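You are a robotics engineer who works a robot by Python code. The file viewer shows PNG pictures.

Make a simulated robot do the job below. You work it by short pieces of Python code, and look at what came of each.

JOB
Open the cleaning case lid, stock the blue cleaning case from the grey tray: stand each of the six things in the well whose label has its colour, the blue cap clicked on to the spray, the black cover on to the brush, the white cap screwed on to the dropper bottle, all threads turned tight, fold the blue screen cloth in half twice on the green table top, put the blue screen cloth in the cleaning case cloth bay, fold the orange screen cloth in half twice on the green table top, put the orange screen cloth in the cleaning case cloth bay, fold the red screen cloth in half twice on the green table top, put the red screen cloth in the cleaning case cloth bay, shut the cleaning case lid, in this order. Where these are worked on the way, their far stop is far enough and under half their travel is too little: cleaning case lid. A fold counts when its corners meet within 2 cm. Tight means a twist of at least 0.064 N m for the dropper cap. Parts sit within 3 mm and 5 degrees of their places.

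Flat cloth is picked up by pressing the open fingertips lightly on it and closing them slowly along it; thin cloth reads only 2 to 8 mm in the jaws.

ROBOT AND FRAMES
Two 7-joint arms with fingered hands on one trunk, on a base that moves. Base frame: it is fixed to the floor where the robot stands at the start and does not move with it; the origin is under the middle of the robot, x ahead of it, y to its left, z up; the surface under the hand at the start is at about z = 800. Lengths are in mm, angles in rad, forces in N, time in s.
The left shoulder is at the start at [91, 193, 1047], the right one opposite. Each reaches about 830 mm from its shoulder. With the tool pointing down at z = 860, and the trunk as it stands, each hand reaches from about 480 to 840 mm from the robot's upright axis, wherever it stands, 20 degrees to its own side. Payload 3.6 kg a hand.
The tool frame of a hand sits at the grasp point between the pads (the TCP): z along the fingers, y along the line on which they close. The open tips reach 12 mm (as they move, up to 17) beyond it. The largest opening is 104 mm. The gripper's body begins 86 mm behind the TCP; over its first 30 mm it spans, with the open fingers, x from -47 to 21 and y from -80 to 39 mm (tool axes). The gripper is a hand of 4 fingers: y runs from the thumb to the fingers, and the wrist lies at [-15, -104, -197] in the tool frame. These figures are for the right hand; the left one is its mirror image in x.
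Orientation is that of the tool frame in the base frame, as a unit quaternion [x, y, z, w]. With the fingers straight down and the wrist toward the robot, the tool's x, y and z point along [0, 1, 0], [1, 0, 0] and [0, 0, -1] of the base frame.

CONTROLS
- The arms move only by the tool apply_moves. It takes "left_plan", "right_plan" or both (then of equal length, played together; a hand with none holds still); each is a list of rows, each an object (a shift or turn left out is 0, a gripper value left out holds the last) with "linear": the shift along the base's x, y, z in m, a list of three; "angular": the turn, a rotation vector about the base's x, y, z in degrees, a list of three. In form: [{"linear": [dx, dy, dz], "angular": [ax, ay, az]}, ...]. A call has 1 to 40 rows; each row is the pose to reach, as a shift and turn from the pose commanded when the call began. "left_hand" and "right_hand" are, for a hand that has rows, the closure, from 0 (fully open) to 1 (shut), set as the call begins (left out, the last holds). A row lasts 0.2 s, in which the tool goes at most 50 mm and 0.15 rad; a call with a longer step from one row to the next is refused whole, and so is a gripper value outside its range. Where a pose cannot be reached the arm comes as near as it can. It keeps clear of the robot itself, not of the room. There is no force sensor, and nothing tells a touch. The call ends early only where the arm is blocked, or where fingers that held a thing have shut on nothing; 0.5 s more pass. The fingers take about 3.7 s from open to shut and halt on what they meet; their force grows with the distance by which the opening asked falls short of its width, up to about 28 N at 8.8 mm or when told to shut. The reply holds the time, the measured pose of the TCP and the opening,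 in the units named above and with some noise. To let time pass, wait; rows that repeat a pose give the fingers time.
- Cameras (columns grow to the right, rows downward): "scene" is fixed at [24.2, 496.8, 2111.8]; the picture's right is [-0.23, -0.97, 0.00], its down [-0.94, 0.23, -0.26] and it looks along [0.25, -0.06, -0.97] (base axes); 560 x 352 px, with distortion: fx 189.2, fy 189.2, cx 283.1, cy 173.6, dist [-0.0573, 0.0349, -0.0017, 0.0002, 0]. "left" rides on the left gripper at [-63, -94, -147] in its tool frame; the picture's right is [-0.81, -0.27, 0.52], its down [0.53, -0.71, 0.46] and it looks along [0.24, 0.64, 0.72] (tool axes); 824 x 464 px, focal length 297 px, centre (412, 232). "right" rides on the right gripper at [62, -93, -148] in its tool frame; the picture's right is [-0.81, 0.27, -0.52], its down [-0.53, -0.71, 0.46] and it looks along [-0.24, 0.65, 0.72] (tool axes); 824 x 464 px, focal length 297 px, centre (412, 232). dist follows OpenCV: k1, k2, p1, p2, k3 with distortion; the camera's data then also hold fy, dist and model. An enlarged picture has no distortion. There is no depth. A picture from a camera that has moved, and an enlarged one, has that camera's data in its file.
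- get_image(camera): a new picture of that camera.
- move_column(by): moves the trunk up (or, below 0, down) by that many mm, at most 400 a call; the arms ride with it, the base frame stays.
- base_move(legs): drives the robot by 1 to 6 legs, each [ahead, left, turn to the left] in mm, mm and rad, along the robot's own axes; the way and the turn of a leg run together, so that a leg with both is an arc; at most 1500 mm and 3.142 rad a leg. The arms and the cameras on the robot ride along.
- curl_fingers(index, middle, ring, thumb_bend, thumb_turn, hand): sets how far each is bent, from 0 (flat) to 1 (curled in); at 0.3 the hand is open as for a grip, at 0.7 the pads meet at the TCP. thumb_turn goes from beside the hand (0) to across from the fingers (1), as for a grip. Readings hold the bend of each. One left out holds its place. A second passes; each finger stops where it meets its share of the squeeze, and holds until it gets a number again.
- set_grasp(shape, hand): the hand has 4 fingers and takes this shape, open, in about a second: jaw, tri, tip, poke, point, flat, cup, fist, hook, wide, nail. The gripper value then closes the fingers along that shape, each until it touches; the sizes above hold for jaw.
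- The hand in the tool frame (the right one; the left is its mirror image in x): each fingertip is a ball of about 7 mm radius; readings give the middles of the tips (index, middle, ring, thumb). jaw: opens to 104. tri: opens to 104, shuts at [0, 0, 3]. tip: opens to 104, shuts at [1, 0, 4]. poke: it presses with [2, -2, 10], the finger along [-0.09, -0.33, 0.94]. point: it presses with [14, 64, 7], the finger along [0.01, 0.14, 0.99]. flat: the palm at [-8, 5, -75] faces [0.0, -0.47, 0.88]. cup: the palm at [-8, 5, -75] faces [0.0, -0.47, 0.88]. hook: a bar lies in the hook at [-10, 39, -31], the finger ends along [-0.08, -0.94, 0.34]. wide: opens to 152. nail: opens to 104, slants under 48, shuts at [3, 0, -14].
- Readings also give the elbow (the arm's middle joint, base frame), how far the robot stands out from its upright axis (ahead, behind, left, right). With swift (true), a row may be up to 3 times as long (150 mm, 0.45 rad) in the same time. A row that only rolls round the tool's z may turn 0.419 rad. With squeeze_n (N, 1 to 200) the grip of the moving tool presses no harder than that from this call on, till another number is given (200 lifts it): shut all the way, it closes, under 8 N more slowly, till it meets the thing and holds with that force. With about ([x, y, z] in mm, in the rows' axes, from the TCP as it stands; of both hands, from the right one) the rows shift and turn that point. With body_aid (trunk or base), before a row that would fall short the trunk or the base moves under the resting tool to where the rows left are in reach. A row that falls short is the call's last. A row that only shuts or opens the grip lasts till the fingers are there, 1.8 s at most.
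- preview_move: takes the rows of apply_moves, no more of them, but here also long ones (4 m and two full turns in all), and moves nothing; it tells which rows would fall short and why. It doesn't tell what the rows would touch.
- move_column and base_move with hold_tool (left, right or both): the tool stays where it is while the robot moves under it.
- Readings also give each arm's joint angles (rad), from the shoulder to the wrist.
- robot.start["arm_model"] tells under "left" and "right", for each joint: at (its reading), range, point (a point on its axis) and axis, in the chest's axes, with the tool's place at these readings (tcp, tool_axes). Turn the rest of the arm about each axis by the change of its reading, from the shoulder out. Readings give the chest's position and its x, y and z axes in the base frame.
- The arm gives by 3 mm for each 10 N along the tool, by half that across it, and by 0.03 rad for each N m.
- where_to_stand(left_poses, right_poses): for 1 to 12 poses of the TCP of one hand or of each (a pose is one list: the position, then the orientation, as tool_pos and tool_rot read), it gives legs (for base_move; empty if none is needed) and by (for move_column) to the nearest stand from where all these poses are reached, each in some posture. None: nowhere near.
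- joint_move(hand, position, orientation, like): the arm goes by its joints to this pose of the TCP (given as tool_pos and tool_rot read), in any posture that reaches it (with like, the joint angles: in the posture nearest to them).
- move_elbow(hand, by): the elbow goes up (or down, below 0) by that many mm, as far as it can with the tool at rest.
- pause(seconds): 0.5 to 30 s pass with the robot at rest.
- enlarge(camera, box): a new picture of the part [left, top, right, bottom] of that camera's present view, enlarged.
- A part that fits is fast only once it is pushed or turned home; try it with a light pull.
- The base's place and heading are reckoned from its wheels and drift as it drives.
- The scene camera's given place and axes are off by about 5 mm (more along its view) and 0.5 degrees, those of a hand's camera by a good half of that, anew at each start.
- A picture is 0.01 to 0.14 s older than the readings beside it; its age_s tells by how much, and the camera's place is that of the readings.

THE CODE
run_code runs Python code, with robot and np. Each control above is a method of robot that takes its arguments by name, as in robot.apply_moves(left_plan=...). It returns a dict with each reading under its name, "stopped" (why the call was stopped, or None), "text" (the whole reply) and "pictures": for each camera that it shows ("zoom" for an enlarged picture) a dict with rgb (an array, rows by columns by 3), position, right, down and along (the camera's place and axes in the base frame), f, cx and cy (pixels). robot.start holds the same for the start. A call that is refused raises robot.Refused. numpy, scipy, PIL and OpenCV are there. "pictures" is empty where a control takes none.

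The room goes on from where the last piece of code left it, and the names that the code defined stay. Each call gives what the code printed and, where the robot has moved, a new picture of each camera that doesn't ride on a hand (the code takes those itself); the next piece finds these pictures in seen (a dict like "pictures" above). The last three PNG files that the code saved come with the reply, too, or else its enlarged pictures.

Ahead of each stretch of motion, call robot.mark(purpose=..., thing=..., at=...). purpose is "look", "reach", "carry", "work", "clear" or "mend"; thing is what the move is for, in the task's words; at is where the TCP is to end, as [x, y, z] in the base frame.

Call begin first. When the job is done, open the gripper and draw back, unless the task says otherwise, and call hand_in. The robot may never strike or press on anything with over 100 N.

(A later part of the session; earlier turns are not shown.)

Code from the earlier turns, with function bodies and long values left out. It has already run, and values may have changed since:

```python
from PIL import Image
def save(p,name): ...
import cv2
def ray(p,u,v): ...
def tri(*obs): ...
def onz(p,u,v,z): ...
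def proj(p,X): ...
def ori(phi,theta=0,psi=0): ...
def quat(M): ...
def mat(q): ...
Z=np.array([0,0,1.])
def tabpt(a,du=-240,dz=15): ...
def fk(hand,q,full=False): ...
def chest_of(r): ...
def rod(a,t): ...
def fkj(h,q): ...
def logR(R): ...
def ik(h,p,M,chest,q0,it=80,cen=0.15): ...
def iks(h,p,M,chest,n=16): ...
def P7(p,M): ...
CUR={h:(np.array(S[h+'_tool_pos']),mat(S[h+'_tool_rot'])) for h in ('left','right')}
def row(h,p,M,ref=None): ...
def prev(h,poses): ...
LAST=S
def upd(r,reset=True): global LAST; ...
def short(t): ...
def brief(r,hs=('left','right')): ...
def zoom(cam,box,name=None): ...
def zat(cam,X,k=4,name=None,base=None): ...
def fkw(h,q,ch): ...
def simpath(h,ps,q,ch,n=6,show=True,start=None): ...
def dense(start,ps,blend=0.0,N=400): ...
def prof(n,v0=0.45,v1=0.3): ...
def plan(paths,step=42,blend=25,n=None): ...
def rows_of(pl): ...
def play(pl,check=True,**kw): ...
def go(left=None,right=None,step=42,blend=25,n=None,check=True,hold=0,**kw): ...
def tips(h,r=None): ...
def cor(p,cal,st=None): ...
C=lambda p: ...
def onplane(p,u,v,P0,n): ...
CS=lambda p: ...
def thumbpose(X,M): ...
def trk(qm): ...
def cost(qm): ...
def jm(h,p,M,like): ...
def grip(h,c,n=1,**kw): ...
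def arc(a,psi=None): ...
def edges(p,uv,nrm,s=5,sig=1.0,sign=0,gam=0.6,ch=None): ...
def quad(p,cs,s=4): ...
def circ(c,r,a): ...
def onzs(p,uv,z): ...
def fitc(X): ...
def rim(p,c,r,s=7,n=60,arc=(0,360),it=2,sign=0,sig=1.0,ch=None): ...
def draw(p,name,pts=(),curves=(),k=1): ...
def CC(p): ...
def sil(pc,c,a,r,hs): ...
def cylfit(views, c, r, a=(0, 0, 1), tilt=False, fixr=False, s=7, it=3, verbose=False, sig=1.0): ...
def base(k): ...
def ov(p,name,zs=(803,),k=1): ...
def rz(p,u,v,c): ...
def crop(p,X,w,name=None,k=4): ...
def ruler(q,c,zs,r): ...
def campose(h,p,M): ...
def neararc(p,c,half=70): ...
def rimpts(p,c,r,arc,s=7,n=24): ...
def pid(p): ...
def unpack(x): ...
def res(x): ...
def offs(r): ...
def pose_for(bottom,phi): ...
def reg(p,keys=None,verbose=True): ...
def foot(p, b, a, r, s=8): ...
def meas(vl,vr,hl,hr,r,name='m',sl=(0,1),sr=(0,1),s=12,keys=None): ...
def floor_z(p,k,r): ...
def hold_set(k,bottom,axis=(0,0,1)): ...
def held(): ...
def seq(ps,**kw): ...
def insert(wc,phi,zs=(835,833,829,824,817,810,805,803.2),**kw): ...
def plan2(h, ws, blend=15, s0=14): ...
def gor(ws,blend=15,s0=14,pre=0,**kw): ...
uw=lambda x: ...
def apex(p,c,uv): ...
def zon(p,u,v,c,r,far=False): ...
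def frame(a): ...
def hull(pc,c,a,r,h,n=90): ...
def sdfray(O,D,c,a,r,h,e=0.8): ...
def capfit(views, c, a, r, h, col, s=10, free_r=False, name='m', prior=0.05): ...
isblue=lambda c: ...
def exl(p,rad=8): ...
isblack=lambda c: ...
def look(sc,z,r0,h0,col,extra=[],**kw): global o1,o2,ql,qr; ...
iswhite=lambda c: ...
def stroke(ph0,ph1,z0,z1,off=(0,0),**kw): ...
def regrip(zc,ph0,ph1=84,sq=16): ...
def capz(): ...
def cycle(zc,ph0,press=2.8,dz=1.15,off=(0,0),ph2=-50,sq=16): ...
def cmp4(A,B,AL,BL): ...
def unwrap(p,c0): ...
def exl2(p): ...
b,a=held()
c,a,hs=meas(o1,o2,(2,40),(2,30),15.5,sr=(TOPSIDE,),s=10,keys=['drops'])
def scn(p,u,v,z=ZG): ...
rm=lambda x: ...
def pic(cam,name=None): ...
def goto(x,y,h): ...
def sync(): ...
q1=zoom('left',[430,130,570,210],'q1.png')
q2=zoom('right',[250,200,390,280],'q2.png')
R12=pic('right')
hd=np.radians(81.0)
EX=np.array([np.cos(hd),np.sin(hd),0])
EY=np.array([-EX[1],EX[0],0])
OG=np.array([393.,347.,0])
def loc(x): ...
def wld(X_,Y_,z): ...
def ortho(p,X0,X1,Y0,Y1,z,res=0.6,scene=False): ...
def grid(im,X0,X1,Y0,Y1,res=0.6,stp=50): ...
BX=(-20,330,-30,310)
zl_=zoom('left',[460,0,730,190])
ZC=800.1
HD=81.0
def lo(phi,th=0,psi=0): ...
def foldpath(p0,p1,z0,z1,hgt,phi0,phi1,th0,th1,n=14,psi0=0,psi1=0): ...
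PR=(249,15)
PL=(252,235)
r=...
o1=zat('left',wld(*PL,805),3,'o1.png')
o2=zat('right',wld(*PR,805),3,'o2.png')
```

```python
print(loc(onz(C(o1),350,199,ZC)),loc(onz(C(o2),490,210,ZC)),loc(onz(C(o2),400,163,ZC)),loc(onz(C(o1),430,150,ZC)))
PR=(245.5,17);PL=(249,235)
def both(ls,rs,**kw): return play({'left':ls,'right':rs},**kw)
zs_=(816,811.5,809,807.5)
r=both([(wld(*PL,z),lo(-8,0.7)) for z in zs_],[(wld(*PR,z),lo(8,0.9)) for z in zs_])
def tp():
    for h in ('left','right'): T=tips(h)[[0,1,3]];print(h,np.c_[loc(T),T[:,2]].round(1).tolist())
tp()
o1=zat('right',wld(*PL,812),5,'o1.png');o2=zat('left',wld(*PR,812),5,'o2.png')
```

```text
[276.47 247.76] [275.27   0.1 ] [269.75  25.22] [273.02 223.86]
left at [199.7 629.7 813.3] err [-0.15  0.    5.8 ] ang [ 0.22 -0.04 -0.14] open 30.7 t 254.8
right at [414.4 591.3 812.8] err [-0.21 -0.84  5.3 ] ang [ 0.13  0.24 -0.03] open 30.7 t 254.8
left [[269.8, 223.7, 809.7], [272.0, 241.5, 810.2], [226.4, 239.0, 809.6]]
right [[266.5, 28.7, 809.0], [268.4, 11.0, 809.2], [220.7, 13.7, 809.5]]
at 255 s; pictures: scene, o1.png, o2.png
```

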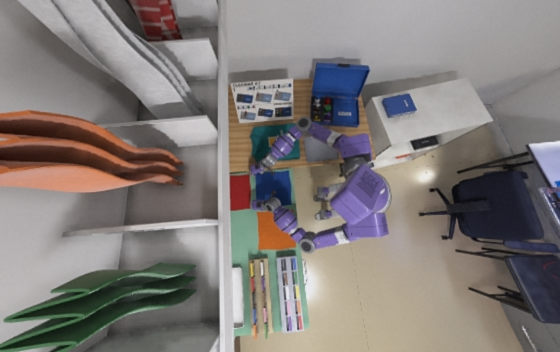

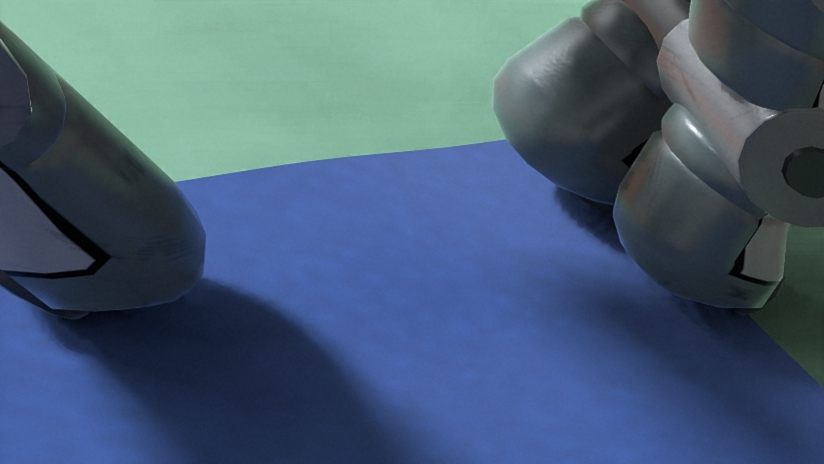

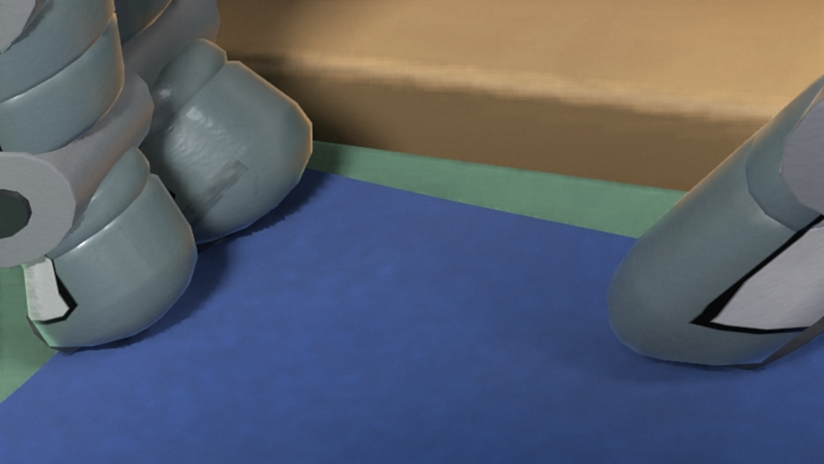

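```python
robot.mark(purpose='work',thing='fold the blue screen cloth in half',at=wld(40,18,820).tolist())
r=both([(wld(*PL,812.3),lo(-8,0.7))],[(wld(*PR,812.0),lo(8,0.9))])
def grip2(c,n=1,**kw):
    r=robot.apply_moves(left_plan=[{'linear':[0,0,0]}]*n,right_plan=[{'linear':[0,0,0]}]*n,left_hand=c,right_hand=c,**kw);upd(r,False)
    for h in ('left','right'): print(h,'open',r[h+'_opening'],'err',np.array(r[h+'_tool_pos'])-CUR[h][0],r[h+'_fingertips'])
    print('t',r['time_s'],r['stopped']);return r
r=grip2(1.0);tp()
o1=zat('right',wld(*PL,812),4,'o1.png');o2=zat('left',wld(*PR,812),4,'o2.png');o3=zat('right',wld(*PR,808),3,'o3.png')
```

```text
left at [199.8 630.  813.6] err [-0.05  0.3   1.3 ] ang [ 0.01  0.1  -0.02] open 30.4 t 255.3
right at [414.4 591.3 812.7] err [-0.21 -0.84  0.7 ] ang [-0.1   0.24 -0.03] open 32.8 t 255.3
left open 0.0 err [-0.55  0.    0.  ] [[-8.9, 0.2, 2.8], [9.3, -2.1, 2.2], [25.2, -4.8, -65.4], [-0.8, -8.4, 1.8]]
right open 0.0 err [-0.71 -1.04  1.3 ] [[8.4, -0.7, 2.7], [-10.0, -11.5, -1.8], [-24.7, -5.0, -64.3], [-0.6, 2.7, -1.0]]
t 258.2 stopped in row 1 (left hand): the held thing left the tool; the commanded pose is now the measured one
left [[247.9, 226.7, 809.5], [248.2, 245.0, 810.1], [240.5, 235.9, 810.4]]
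right [[242.5, 25.8, 810.6], [234.3, 6.0, 814.9], [247.1, 17.3, 814.3]]
at 260 s; pictures: scene, o1.png, o2.png, o3.png
```

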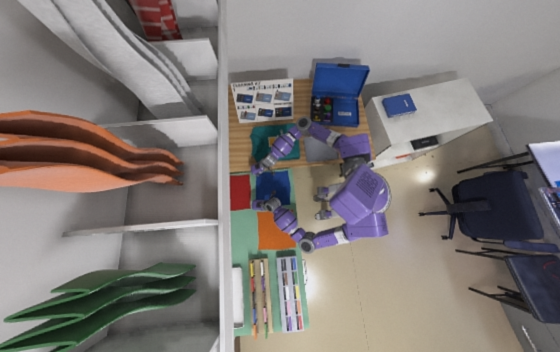

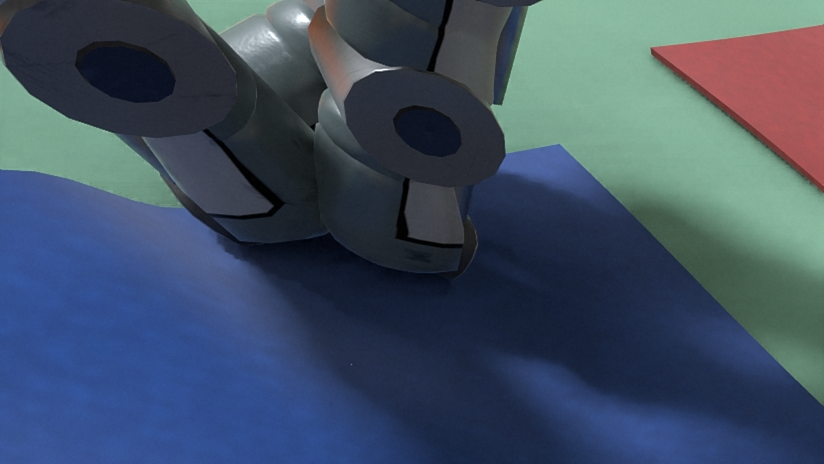

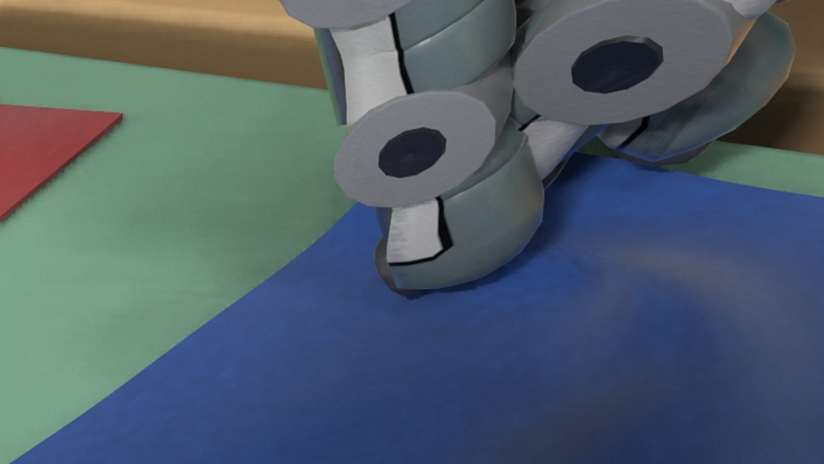

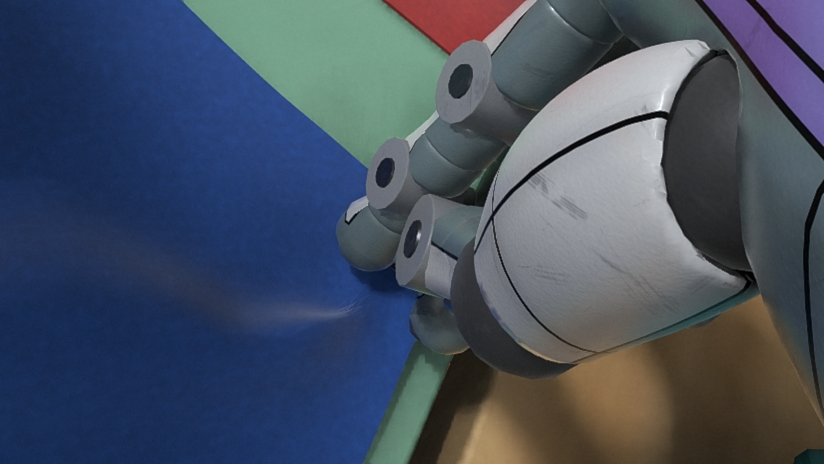

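```python
upd(LAST)
print('left corner now',loc(onz(C(o1),560,145,ZC)),'red corner',loc(onz(C(o1),651,48,ZC)),'was',loc([187.3,692.1,0]))
print('edge near right hand',[loc(onz(C(o3),*uv,ZC)) for uv in ((185,2),(290,103),(365,165),(415,345),(365,462))])
R14=pic('right','R14.png');L14=pic('left','L14.png')
print(LAST['left_bend'],LAST['right_bend'])
```

```text
left corner now [280.55 241.01] red corner [309.39 256.51] was [308.67 257.15]
edge near right hand [array([266.88,  85.7 ]), array([263.09,  54.29]), array([262.5 ,  32.65]), array([234.61,   3.97]), array([209.12,   3.27])]
[0.71, 0.72, 1.0, 0.67, 1.0] [0.71, 0.76, 1.0, 0.74, 1.0]
at 262 s; pictures: R14.png, L14.png
```

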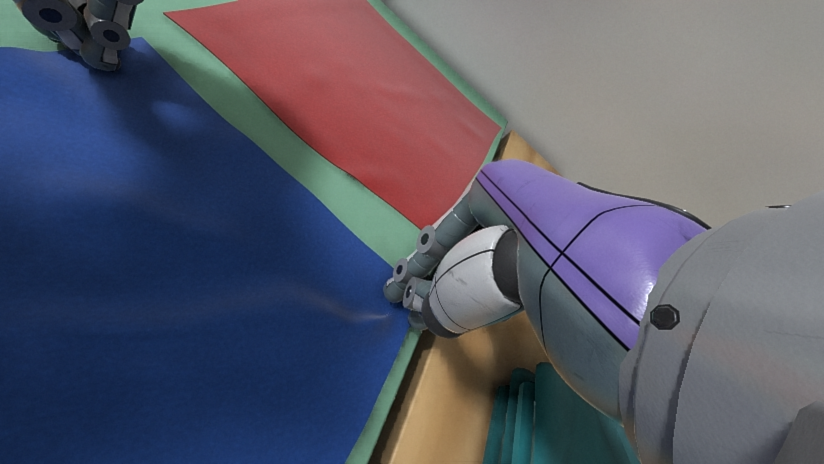

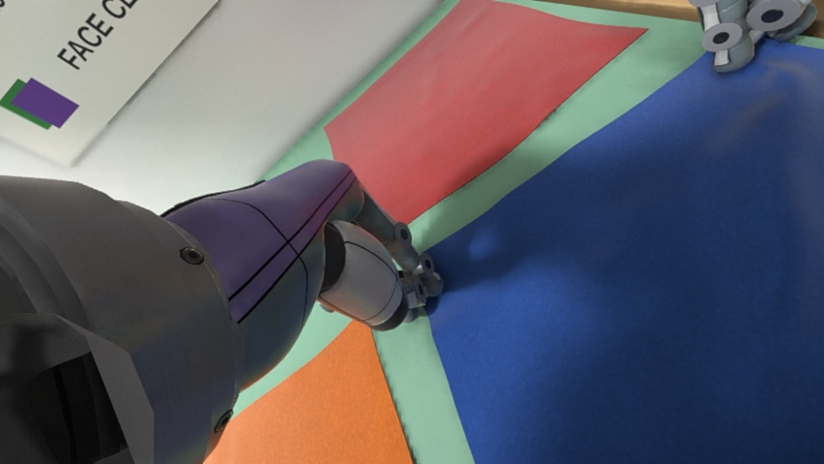

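```python
import inspect
print(LAST['text'])
pl=pic('left','a_left.png'); pr=pic('right','a_right.png'); ps=pic('scene','a_scene.png')
```

```text
time_s: 258.2
left_tool_pos: [199.3, 629.7, 812.3]
left_tool_rot: [0.148, 0.989, 0.007, 0.0]
left_opening: 0.0
left_shape: tri
left_bend: [0.71, 0.72, 1.0, 0.67, 1.0]
left_fingertips: [[-8.9, 0.2, 2.8], [9.3, -2.1, 2.2], [25.2, -4.8, -65.4], [-0.8, -8.4, 1.8]]
left_joint angles: [1.323, 0.316, -1.114, 1.435, 0.382, -1.206, 0.904]
left_elbow: [-97.0, 386.0, 1006.0]
right_tool_pos: [413.9, 591.1, 813.3]
right_tool_rot: [0.009, 1.0, 0.008, -0.002]
right_opening: 0.0
right_shape: tri
right_bend: [0.71, 0.76, 1.0, 0.74, 1.0]
right_fingertips: [[8.4, -0.7, 2.7], [-10.0, -11.5, -1.8], [-24.7, -5.0, -64.3], [-0.6, 2.7, -1.0]]
right_joint angles: [1.576, 0.813, -1.497, 1.532, 0.778, -0.791, 0.836]
right_elbow: [551.0, 235.0, 1092.0]
left joints allow a turn about the tool's z of: [1.571, -1.396]
right joints allow a turn about the tool's z of: [2.094, -0.349]
trunk travel left (down, up): [-425.0, 111.0]
robot x, y, heading: [113.6, 37.1, 1.38]
stands out: [650.0, 260.0, 340.0, 470.0]
chest position: [115.2, 82.6, 1201.4]
chest axes: [[0.1677, 0.8825, -0.4393], [-0.9824, 0.1867, 0.0], [0.082, 0.4316, 0.8983]]
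stopped in row 1 (left hand): the held thing left the tool; the commanded pose is now the measured one
at 265 s; pictures: a_left.png, a_right.png, a_scene.png
```

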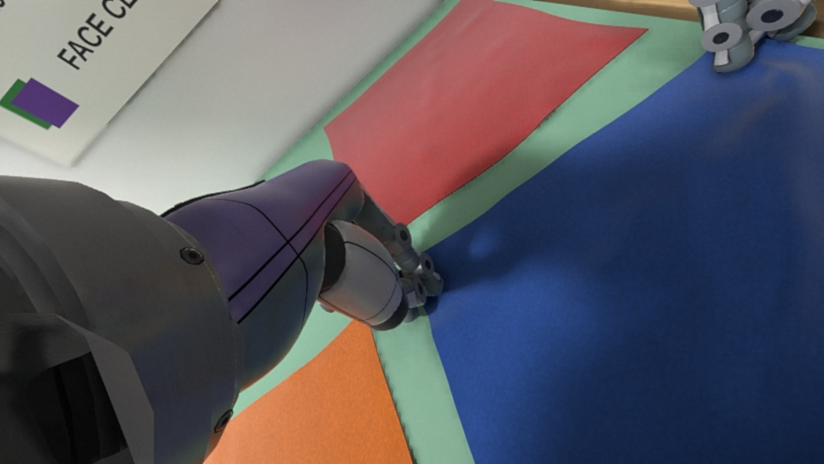

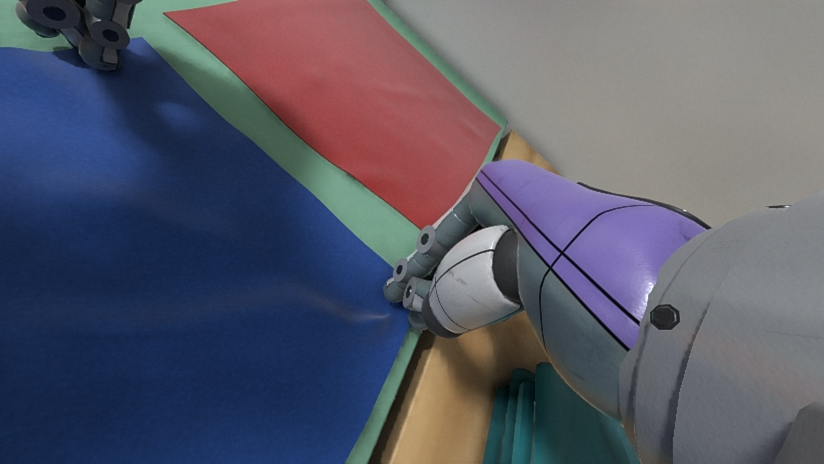

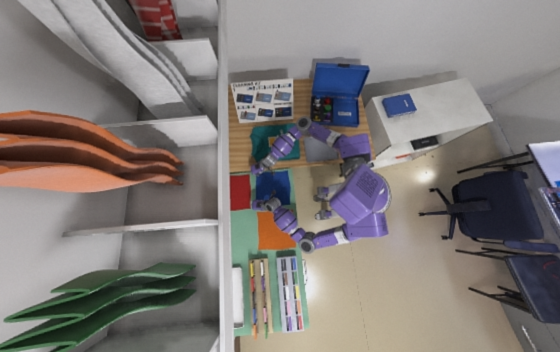

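```python
z1=zoom('left',[660,0,824,92],'z1.png'); z2=zoom('right',[0,0,164,92],'z2.png')
for h in CUR: print(h, loc(CUR[h][0]), CUR[h][0][2])
print(loc(np.array([400,500,800.])))
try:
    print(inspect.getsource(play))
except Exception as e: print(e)
import dis
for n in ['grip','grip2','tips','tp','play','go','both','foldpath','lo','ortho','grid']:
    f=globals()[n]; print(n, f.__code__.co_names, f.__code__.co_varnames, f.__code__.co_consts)
```

```text
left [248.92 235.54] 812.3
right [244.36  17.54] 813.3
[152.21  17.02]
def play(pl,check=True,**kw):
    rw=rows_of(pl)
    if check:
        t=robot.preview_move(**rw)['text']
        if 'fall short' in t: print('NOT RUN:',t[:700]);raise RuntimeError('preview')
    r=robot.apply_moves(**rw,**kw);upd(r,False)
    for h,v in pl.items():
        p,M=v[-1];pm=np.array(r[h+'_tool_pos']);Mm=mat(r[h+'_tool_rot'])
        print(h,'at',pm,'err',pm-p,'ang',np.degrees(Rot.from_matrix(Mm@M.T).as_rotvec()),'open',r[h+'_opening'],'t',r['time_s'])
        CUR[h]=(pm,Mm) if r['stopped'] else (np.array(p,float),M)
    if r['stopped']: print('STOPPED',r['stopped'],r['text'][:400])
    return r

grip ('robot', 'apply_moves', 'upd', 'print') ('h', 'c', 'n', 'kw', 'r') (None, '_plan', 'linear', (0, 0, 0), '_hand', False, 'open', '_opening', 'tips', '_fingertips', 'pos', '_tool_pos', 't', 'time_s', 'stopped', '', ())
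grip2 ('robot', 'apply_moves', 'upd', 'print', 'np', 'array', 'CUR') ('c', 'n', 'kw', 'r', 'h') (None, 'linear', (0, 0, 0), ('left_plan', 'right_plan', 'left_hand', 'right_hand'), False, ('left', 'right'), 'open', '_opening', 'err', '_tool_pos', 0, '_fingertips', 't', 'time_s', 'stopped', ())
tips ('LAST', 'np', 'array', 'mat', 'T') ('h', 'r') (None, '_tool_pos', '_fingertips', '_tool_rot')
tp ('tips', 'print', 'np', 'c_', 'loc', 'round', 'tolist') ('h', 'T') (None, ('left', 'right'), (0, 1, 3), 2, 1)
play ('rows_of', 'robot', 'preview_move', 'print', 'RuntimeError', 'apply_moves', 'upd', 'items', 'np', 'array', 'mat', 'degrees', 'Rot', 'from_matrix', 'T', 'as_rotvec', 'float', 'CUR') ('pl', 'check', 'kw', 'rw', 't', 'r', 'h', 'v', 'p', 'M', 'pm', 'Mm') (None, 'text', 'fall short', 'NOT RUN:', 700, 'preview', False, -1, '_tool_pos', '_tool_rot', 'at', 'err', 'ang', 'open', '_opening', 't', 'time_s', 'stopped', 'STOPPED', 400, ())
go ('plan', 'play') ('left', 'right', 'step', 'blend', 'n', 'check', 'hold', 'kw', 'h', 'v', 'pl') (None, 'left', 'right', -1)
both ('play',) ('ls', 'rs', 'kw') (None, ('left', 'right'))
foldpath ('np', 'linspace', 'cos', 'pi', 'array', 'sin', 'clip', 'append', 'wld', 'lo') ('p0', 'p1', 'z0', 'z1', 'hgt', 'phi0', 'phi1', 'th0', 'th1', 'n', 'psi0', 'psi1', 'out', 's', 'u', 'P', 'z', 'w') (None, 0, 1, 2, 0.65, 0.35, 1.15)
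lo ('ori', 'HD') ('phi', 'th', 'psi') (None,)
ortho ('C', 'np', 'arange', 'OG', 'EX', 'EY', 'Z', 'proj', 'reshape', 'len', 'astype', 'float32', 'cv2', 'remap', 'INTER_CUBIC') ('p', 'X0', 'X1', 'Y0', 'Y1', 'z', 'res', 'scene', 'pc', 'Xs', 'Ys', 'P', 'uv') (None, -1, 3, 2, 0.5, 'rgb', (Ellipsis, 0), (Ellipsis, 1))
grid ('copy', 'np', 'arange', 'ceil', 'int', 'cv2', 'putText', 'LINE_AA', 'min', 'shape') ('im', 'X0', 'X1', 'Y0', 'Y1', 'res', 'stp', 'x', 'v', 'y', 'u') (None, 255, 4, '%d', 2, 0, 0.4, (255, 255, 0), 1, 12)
at 267 s; pictures: z1.png, z2.png
```

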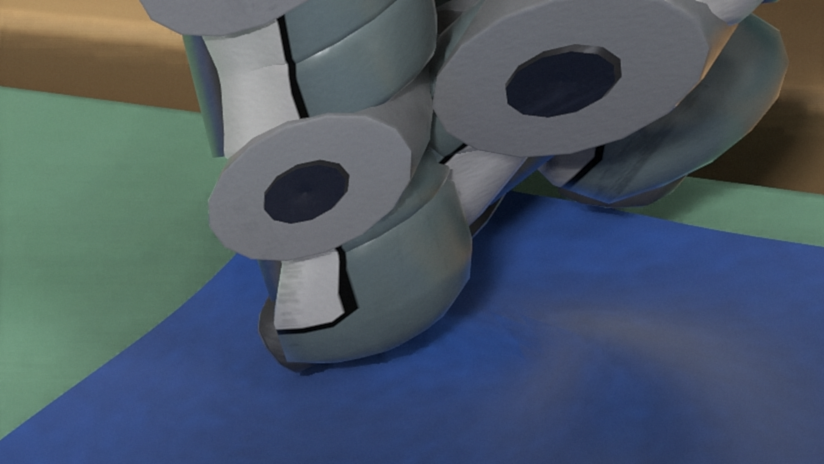

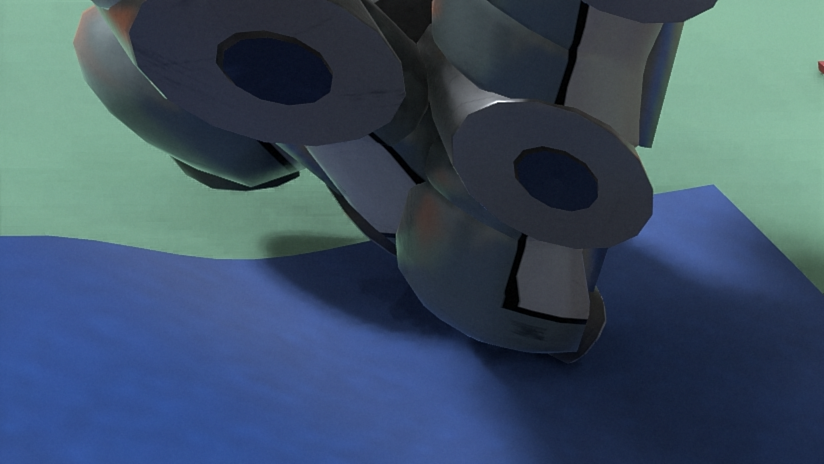

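```python
robot.mark(purpose='mend',thing='blue screen cloth',at=wld(245,17,826).tolist())
both([(wld(246,232,826),lo(-8,0.7))],[(wld(240,18,826),lo(8,0.9))])
r=robot.set_grasp(shape='jaw',hand='left');upd(r,False)
r=robot.set_grasp(shape='tip',hand='right');upd(r,False)
tp()
pl=pic('left');pr=pic('right')
from PIL import Image
a=grid(ortho(pl,150,330,-30,300,ZC,0.5),150,330,-30,300,0.5)
b=grid(ortho(pr,150,330,-30,300,ZC,0.5),150,330,-30,300,0.5)
Image.fromarray(np.vstack([a,b])).save('o.png')
z1=zoom('left',[620,0,824,115],'z1.png'); z2=zoom('right',[0,0,204,115],'z2.png')
```

```text
left at [202.6 625.7 826.3] err [ 0.26 -0.56  0.3 ] ang [ 0.12  0.09 -0.02] open 0.0 t 268.0
right at [412.5 586.8 825.8] err [-0.27 -0.06 -0.2 ] ang [ 0.13  0.24 -0.03] open 0.0 t 268.0
left [[303.9, 217.6, 823.4], [305.3, 234.3, 822.9], [187.0, 240.3, 823.3]]
right [[294.5, 30.5, 822.6], [236.1, 4.2, 869.4], [183.8, 8.4, 823.4]]
Traceback (most recent call last):
  File "code127", line 8, in <module>
    a=grid(ortho(pl,150,330,-30,300,ZC,0.5),150,330,-30,300,0.5)
  File "code119", line 16, in grid
    v=int((X1-x)/res);im[v,::4]=255;cv2.putText(im,'%d'%x,(2,v-2),0,0.4,(255,255,0),1,cv2.LINE_AA)
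                      ~~^^^^^^^
IndexError: index 360 is out of bounds for axis 0 with size 360
at 270 s; pictures: scene
```

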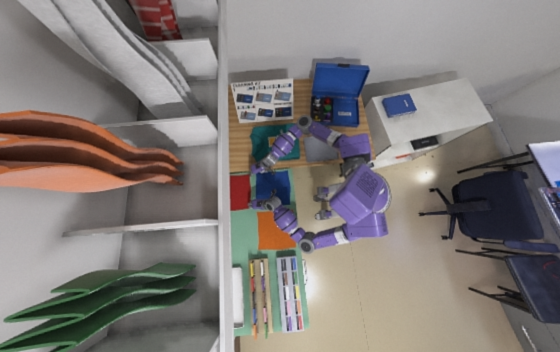

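```python
import cv2
def grid(im,X0,X1,Y0,Y1,res=0.6,stp=50):
    im=im.copy()
    for x in np.arange(np.ceil(X0/stp)*stp,X1,stp):
        v=min(int((X1-x)/res),im.shape[0]-1);im[v,::4]=255;cv2.putText(im,'%d'%x,(2,v-2),0,0.4,(255,255,0),1,cv2.LINE_AA)
    for y in np.arange(np.ceil(Y0/stp)*stp,Y1,stp):
        u=min(int((Y1-y)/res),im.shape[1]-1);im[::4,u]=255;cv2.putText(im,'%d'%y,(u+2,12),0,0.4,(255,255,0),1,cv2.LINE_AA)
    return im
def ov(X0,X1,Y0,Y1,z=None,res=0.5,name='o.png',cams=('left','right'),stack='v'):
    z=ZC if z is None else z
    P={c:pic(c) for c in cams}
    ims=[grid(ortho(P[c],X0,X1,Y0,Y1,z,res),X0,X1,Y0,Y1,res) for c in cams]
    Image.fromarray(np.vstack(ims) if stack=='v' else np.hstack(ims)).save(name)
    return P
P=ov(150,330,-30,300)
z1=zoom('left',[560,0,824,149],'z1.png'); z2=zoom('right',[0,0,264,149],'z2.png')
```

```text
at 271 s; pictures: o.png, z1.png, z2.png
```

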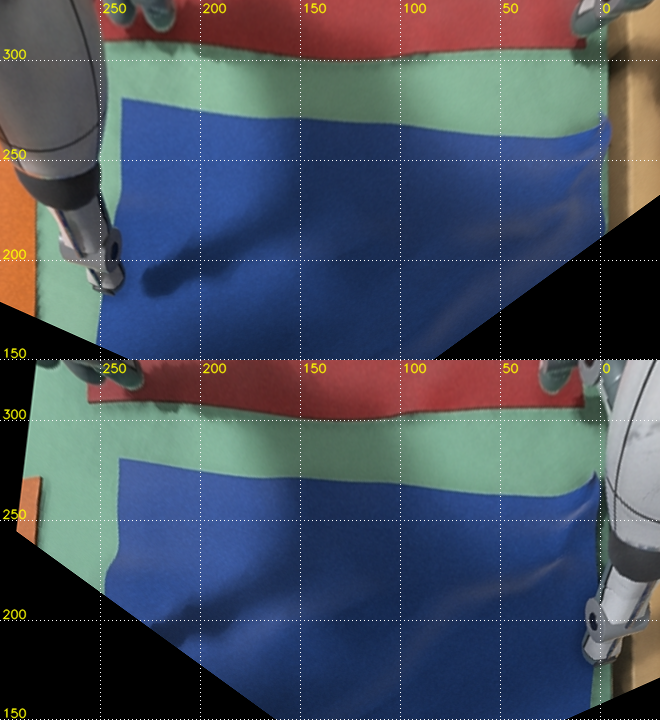

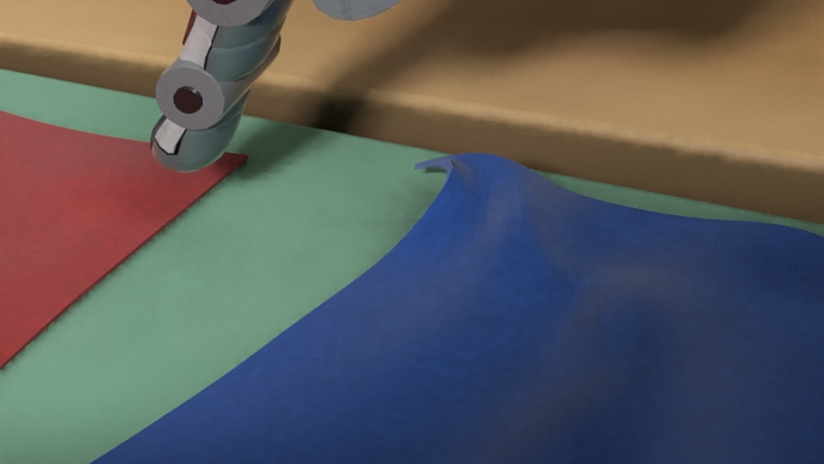

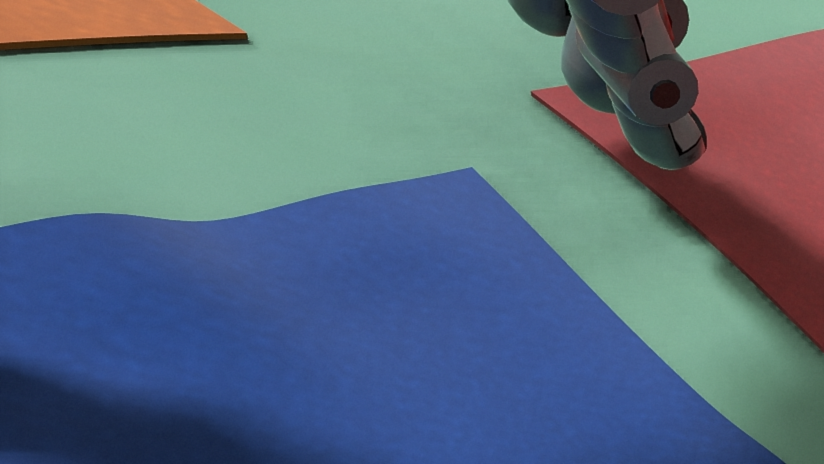

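```python
robot.mark(purpose='reach',thing='blue screen cloth',at=wld(224,18,810).tolist())
L=[(wld(246,232,826)*(1-s)+wld(241,226,819)*s,lo(-8,0.7)) for s in np.linspace(0,1,9)[1:]]
R=[(wld(240,18,826)*(1-s)+wld(224,19,819)*s,lo(8,0.9)) for s in np.linspace(0,1,9)[1:]]
both(L,R,left_hand=0.61,right_hand=0.61)
tp()
print(LAST['left_fingertips'],LAST['right_fingertips'])
z1=zoom('left',[600,0,824,126],'z1.png'); z2=zoom('right',[0,0,224,126],'z2.png')
```

```text
left at [207.8 620.5 819.2] err [0.32 0.11 0.2 ] ang [ 0.12  0.09 -0.02] open 40.3 t 272.7
right at [409.1 571.7 819.3] err [-0.18  0.49  0.3 ] ang [ 0.13  0.24 -0.03] open 34.3 t 272.7
left [[267.3, 216.3, 815.2], [269.2, 233.7, 816.0], [213.7, 229.9, 815.4]]
right [[251.9, 22.4, 814.8], [222.7, 10.9, 865.6], [197.2, 15.5, 815.6]]
[[-5.7, 27.1, 4.4], [11.8, 26.6, 3.6], [27.6, 27.9, 0.9], [0.3, -27.8, 3.4]] [[-0.7, 27.5, 5.0], [-7.8, -2.1, -46.4], [-25.2, -7.1, -54.8], [0.1, -27.6, 3.2]]
at 273 s; pictures: scene, z1.png, z2.png
```

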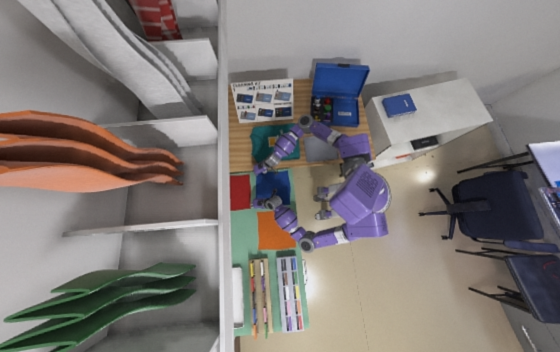

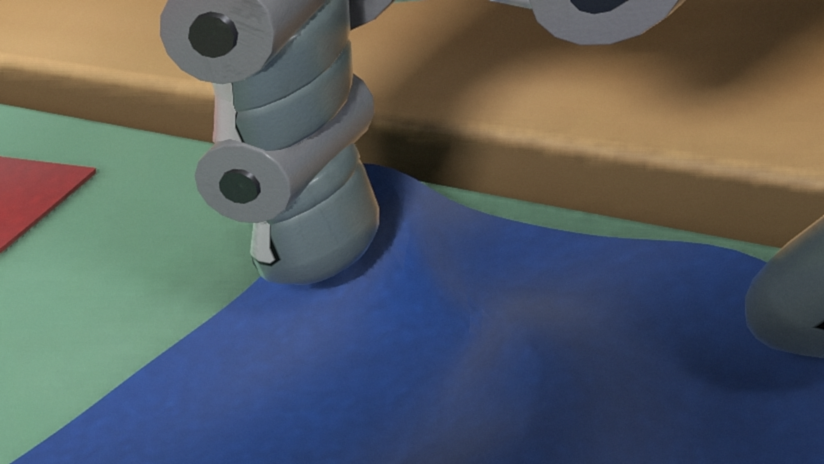

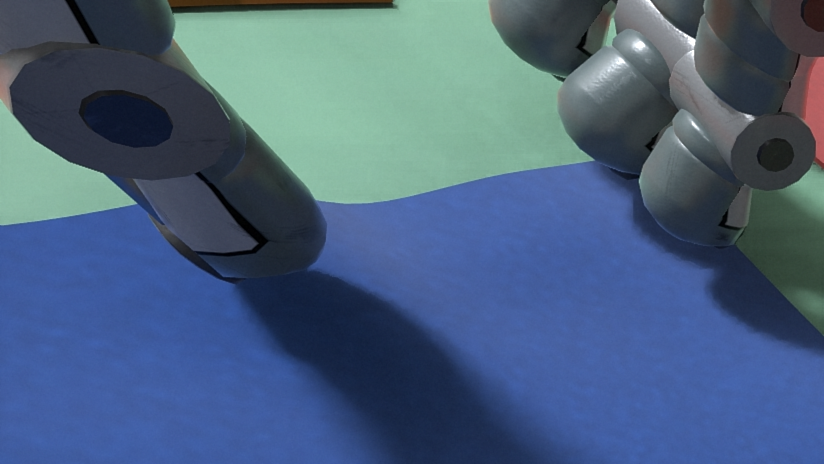

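```python
robot.mark(purpose='work',thing='blue screen cloth',at=wld(224,19,810).tolist())
both([(wld(241,226,z),lo(-8,0.7)) for z in (814,811,809.8)],[(wld(224,19,z),lo(8,0.9)) for z in (814,811,809.8)])
tp()
za=zoom('left',[600,0,824,126]); zb=zoom('right',[0,0,224,126])
grip2(0.8,n=4,squeeze_n=15)
tp()
zc=zoom('left',[600,0,824,126]); zd=zoom('right',[0,0,224,126])
def g(z): return z['rgb'] if isinstance(z,dict) else z
Image.fromarray(np.vstack([g(za),g(zc)])).save('z1.png');Image.fromarray(np.vstack([g(zb),g(zd)])).save('z2.png')
```

```text
left at [207.6 620.5 813.1] err [0.12 0.11 3.3 ] ang [ 0.12  0.09 -0.02] open 40.8 t 273.9
right at [409.  572.1 813.1] err [-0.28  0.89  3.3 ] ang [ 0.13  0.24 -0.03] open 40.0 t 273.9
left [[267.2, 216.5, 809.1], [269.2, 233.9, 809.9], [213.7, 230.1, 809.3]]
right [[252.1, 23.2, 809.8], [223.0, 11.1, 859.4], [197.0, 14.4, 809.2]]
left open 14.8 err [0.12 0.41 2.1 ] [[-5.5, 10.0, 2.9], [11.5, 13.0, 2.9], [27.8, 9.0, -0.5], [0.4, -9.7, 0.5]]
right open 11.4 err [-0.38  0.99  2.1 ] [[1.5, 8.1, 3.5], [-7.3, -2.9, -54.5], [-25.4, -5.8, -62.5], [-0.6, -11.2, 2.4]]
t 275.9 None
left [[250.6, 219.1, 809.2], [256.0, 235.5, 809.3], [231.9, 227.7, 811.2]]
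right [[232.8, 22.2, 808.6], [222.0, 11.5, 866.3], [214.0, 17.4, 809.3]]
at 276 s; pictures: scene, z1.png, z2.png
```

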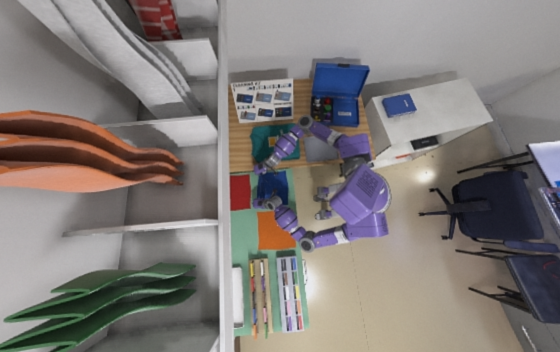

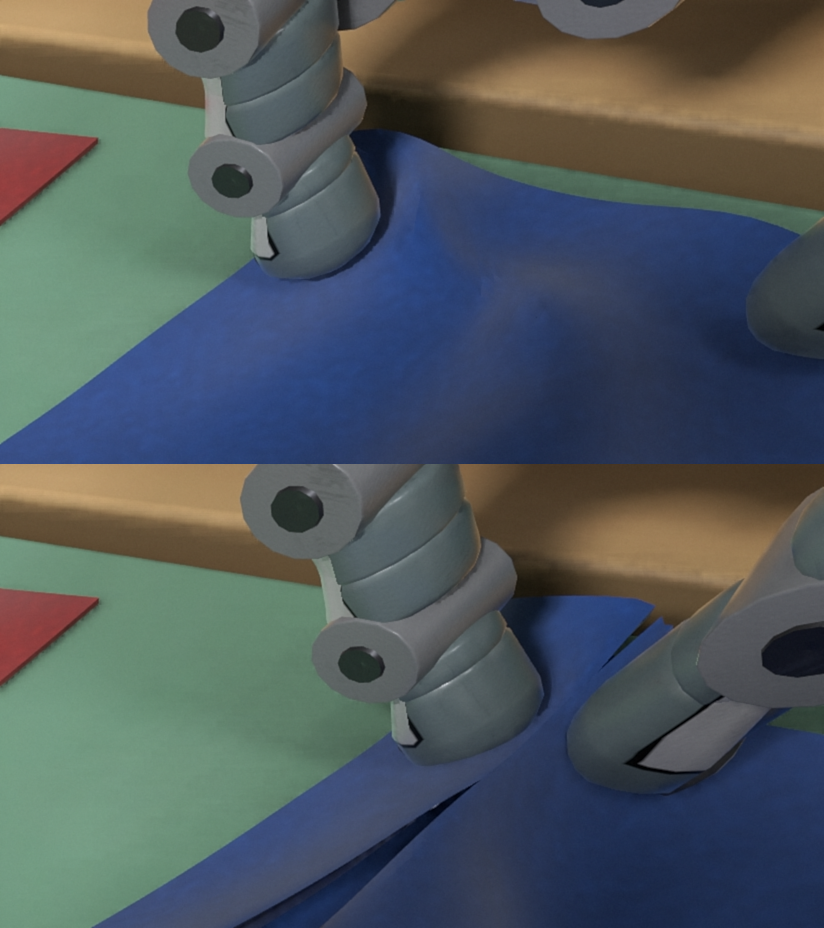

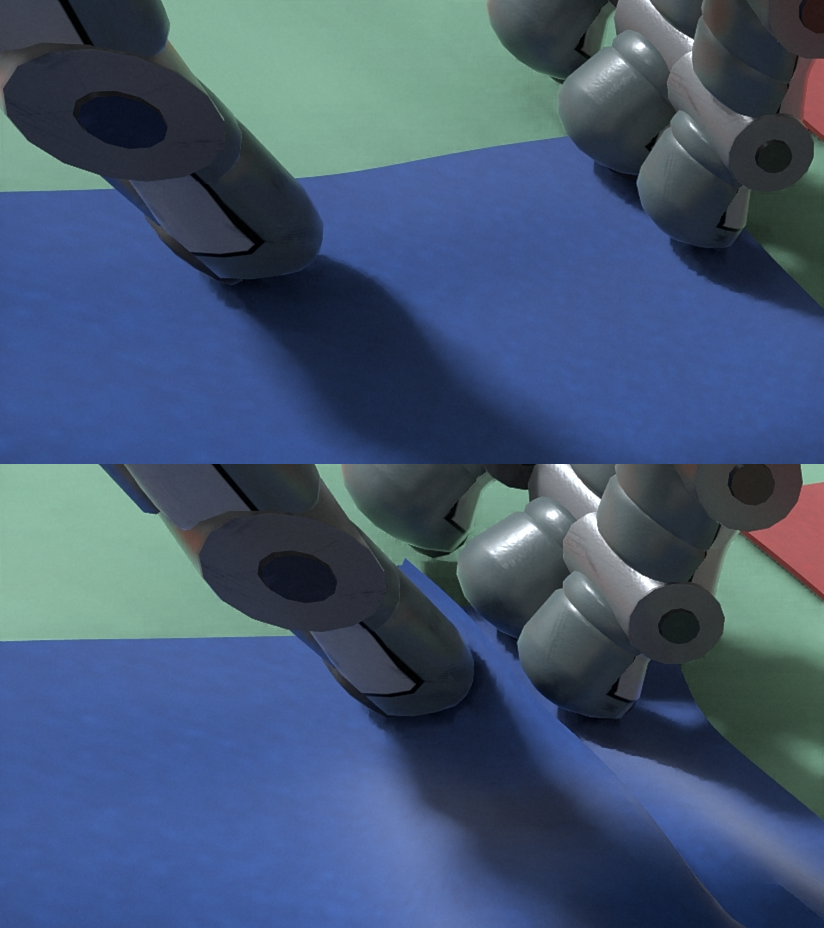

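```python
grip2(1.0,n=3,squeeze_n=15)
tp()
zc=zoom('left',[600,0,824,126]); zd=zoom('right',[0,0,224,126])
Image.fromarray(np.vstack([g(zc),g(zd)])).save('z1.png')
pl=pic('left');pr=pic('right')
Image.fromarray(np.vstack([g(pl),g(pr)])).save('z2.png')
```

```text
left open 7.0 err [0.12 0.41 2.5 ] [[-5.6, 8.2, 2.5], [10.6, 5.9, 1.9], [28.1, 5.0, 0.1], [-0.7, -4.0, 0.0]]
right open 4.2 err [-0.08  0.69  1.7 ] [[9.6, -0.7, 2.5], [-8.4, -2.3, -58.5], [-23.9, -4.8, -66.0], [-3.1, -4.4, 0.3]]
t 277.2 None
left [[248.8, 219.3, 809.9], [248.8, 235.6, 810.5], [237.4, 225.8, 812.2]]
right [[222.7, 28.6, 809.0], [222.4, 10.1, 869.9], [220.7, 15.5, 811.1]]
at 278 s; pictures: scene, z1.png, z2.png
```

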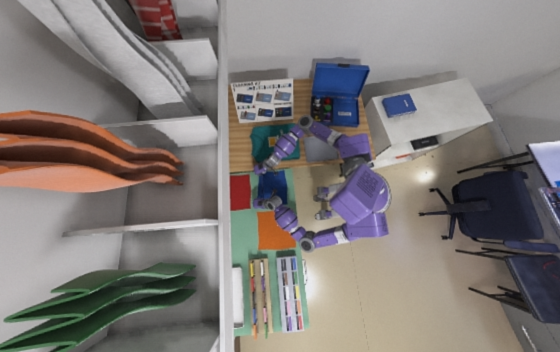

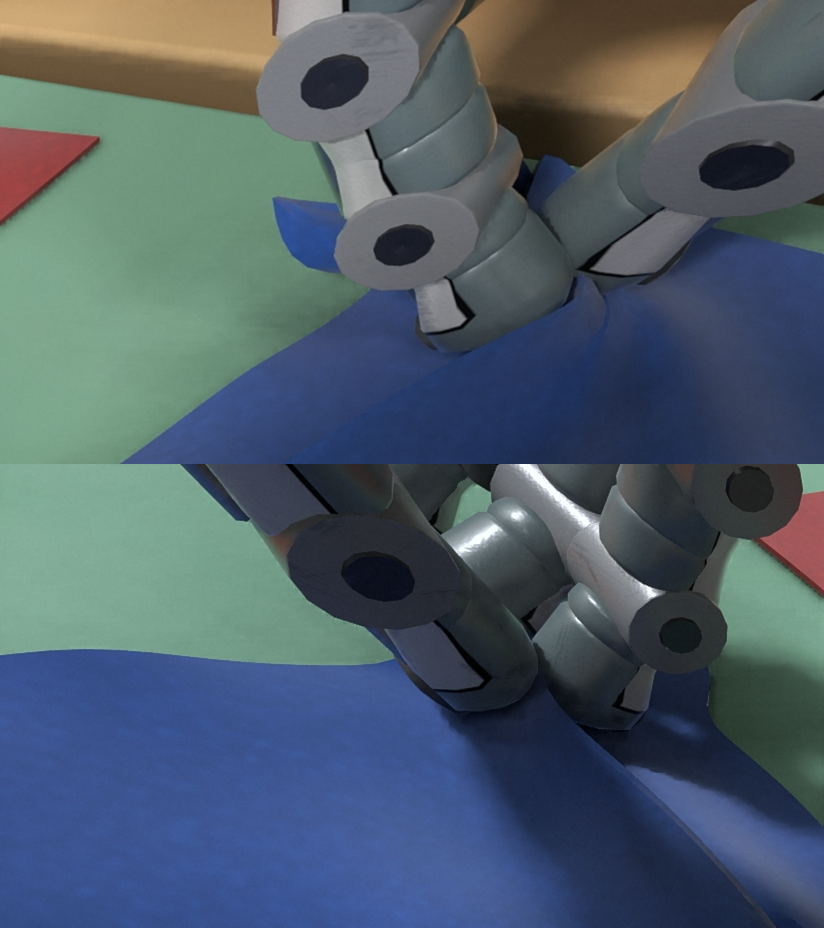

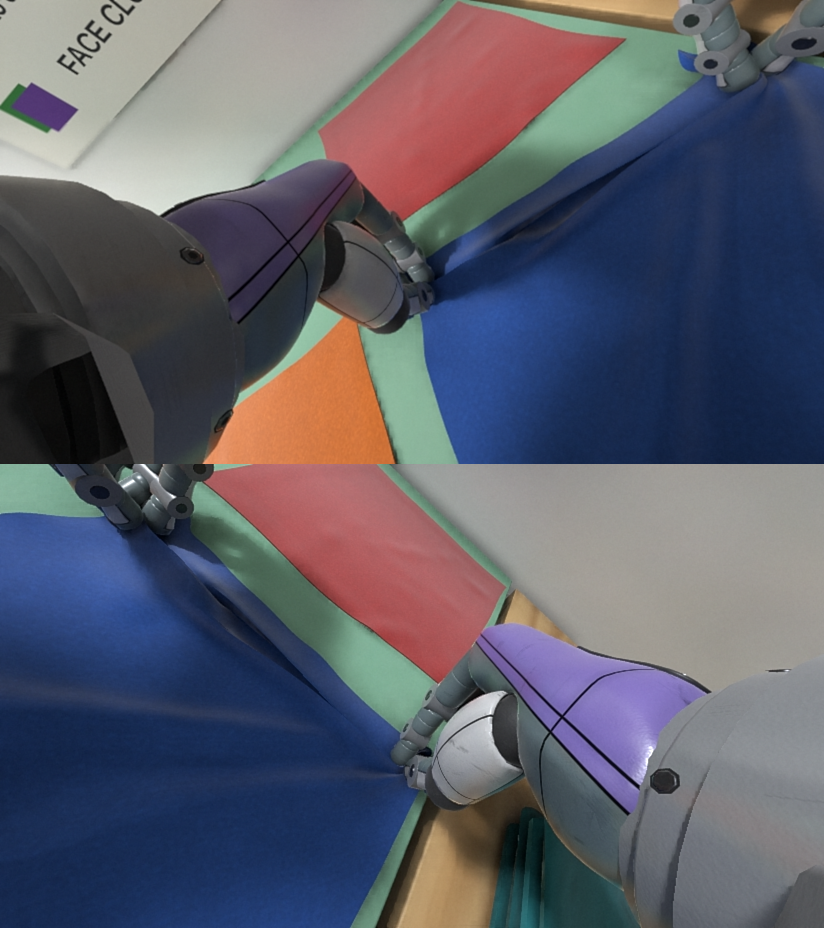

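```python
robot.mark(purpose='work',thing='blue screen cloth',at=wld(150,19,868).tolist())
L=[];R=[]
for s in np.linspace(0,1,7)[1:]:
    a=s*np.pi/2
    L.append((wld(241-72*(1-np.cos(a))*0.6-72*s*0.4,225,812+56*np.sin(a)),lo(-8,0.7+17*s)))
    R.append((wld(224-72*(1-np.cos(a))*0.6-72*s*0.4,20,812+56*np.sin(a)),lo(8,0.9+17*s)))
both(L,R)
tp()
pl=pic('left');pr=pic('right')
Image.fromarray(np.vstack([g(pl),g(pr)])).save('z2.png')
P=ov(-20,300,-30,300,res=0.6,stack='h')
```

```text
left at [197.  548.9 868.6] err [-0.21 -0.22  0.6 ] ang [ 0.02  0.21 -0.08] open 3.1 t 279.6
right at [396.8 500.4 868.2] err [-0.22  0.14  0.2 ] ang [ 0.29 -0.07 -0.05] open 1.3 t 279.6
left [[176.4, 217.1, 866.6], [175.8, 234.2, 866.8], [165.3, 224.1, 866.1]]
right [[153.1, 22.3, 865.9], [133.0, 9.2, 923.1], [149.4, 11.1, 867.8]]
at 280 s; pictures: scene, z2.png, o.png
```

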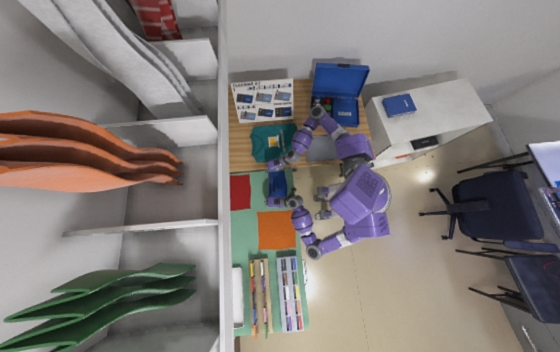

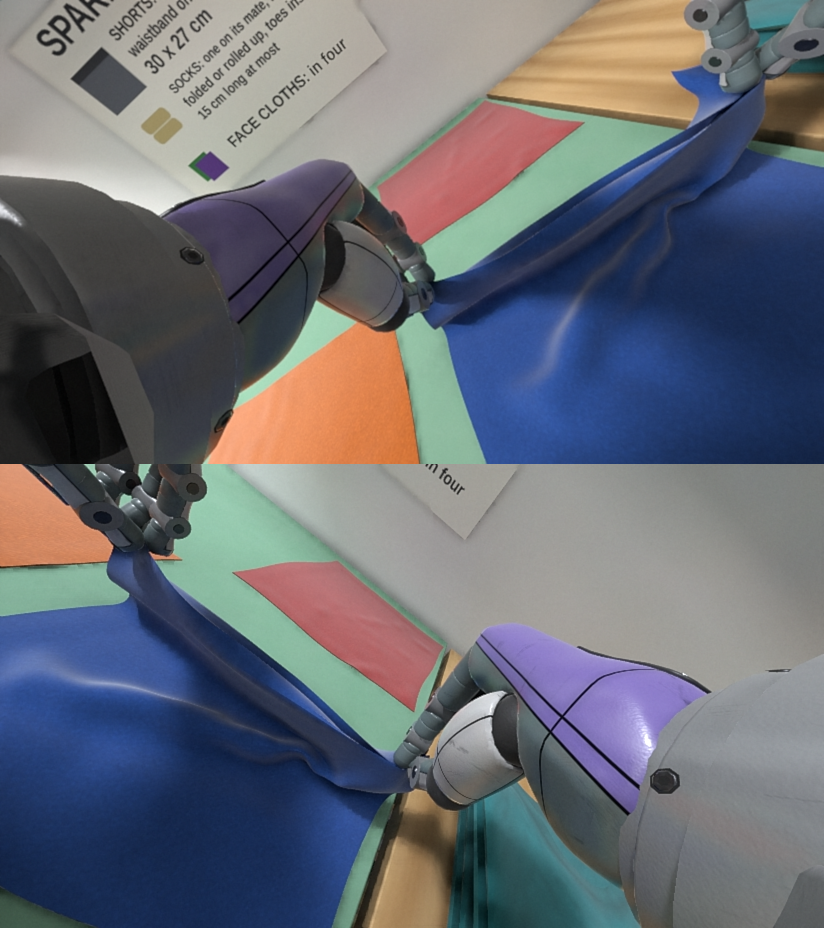

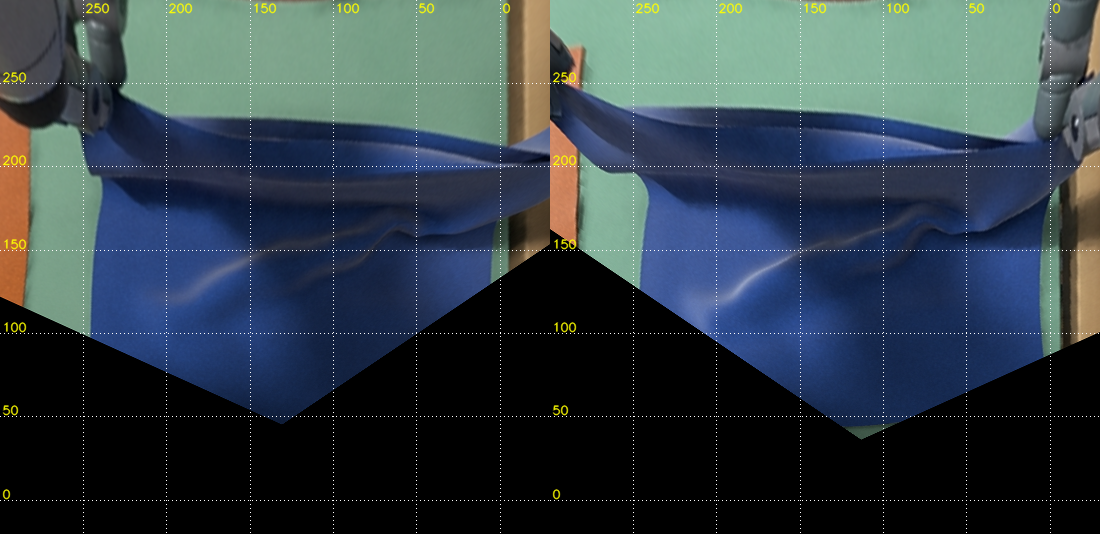

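```python
def sv(X0=-30,X1=330,Y0=-40,Y1=320,res=0.5,name='s.png',z=None):
    z=ZC if z is None else z
    c=wld((X0+X1)/2,(Y0+Y1)/2,z)
    ps=pic('scene')
    uv=proj(ps,np.array([wld(x,y,z) for x in (X0,X1) for y in (Y0,Y1)]))
    u0,v0=uv.min(0)-3;u1,v1=uv.max(0)+3
    w=max(u1-u0,(v1-v0)*560/352);hh=w*352/560;cu,cv=(u0+u1)/2,(v0+v1)/2
    zz=zoom('scene',[int(cu-w/2),int(cv-hh/2),int(cu+w/2)+1,int(cv+hh/2)+1])
    im=grid(ortho(zz,X0,X1,Y0,Y1,z,res,True),X0,X1,Y0,Y1,res)
    Image.fromarray(im).save(name);return zz
zz=sv()
z1=zoom('left',[600,20,824,146]); z2=zoom('right',[50,20,274,146])
Image.fromarray(np.vstack([g(z1),g(z2)])).save('z1.png')
```

```text
at 280 s; pictures: s.png, z1.png
```

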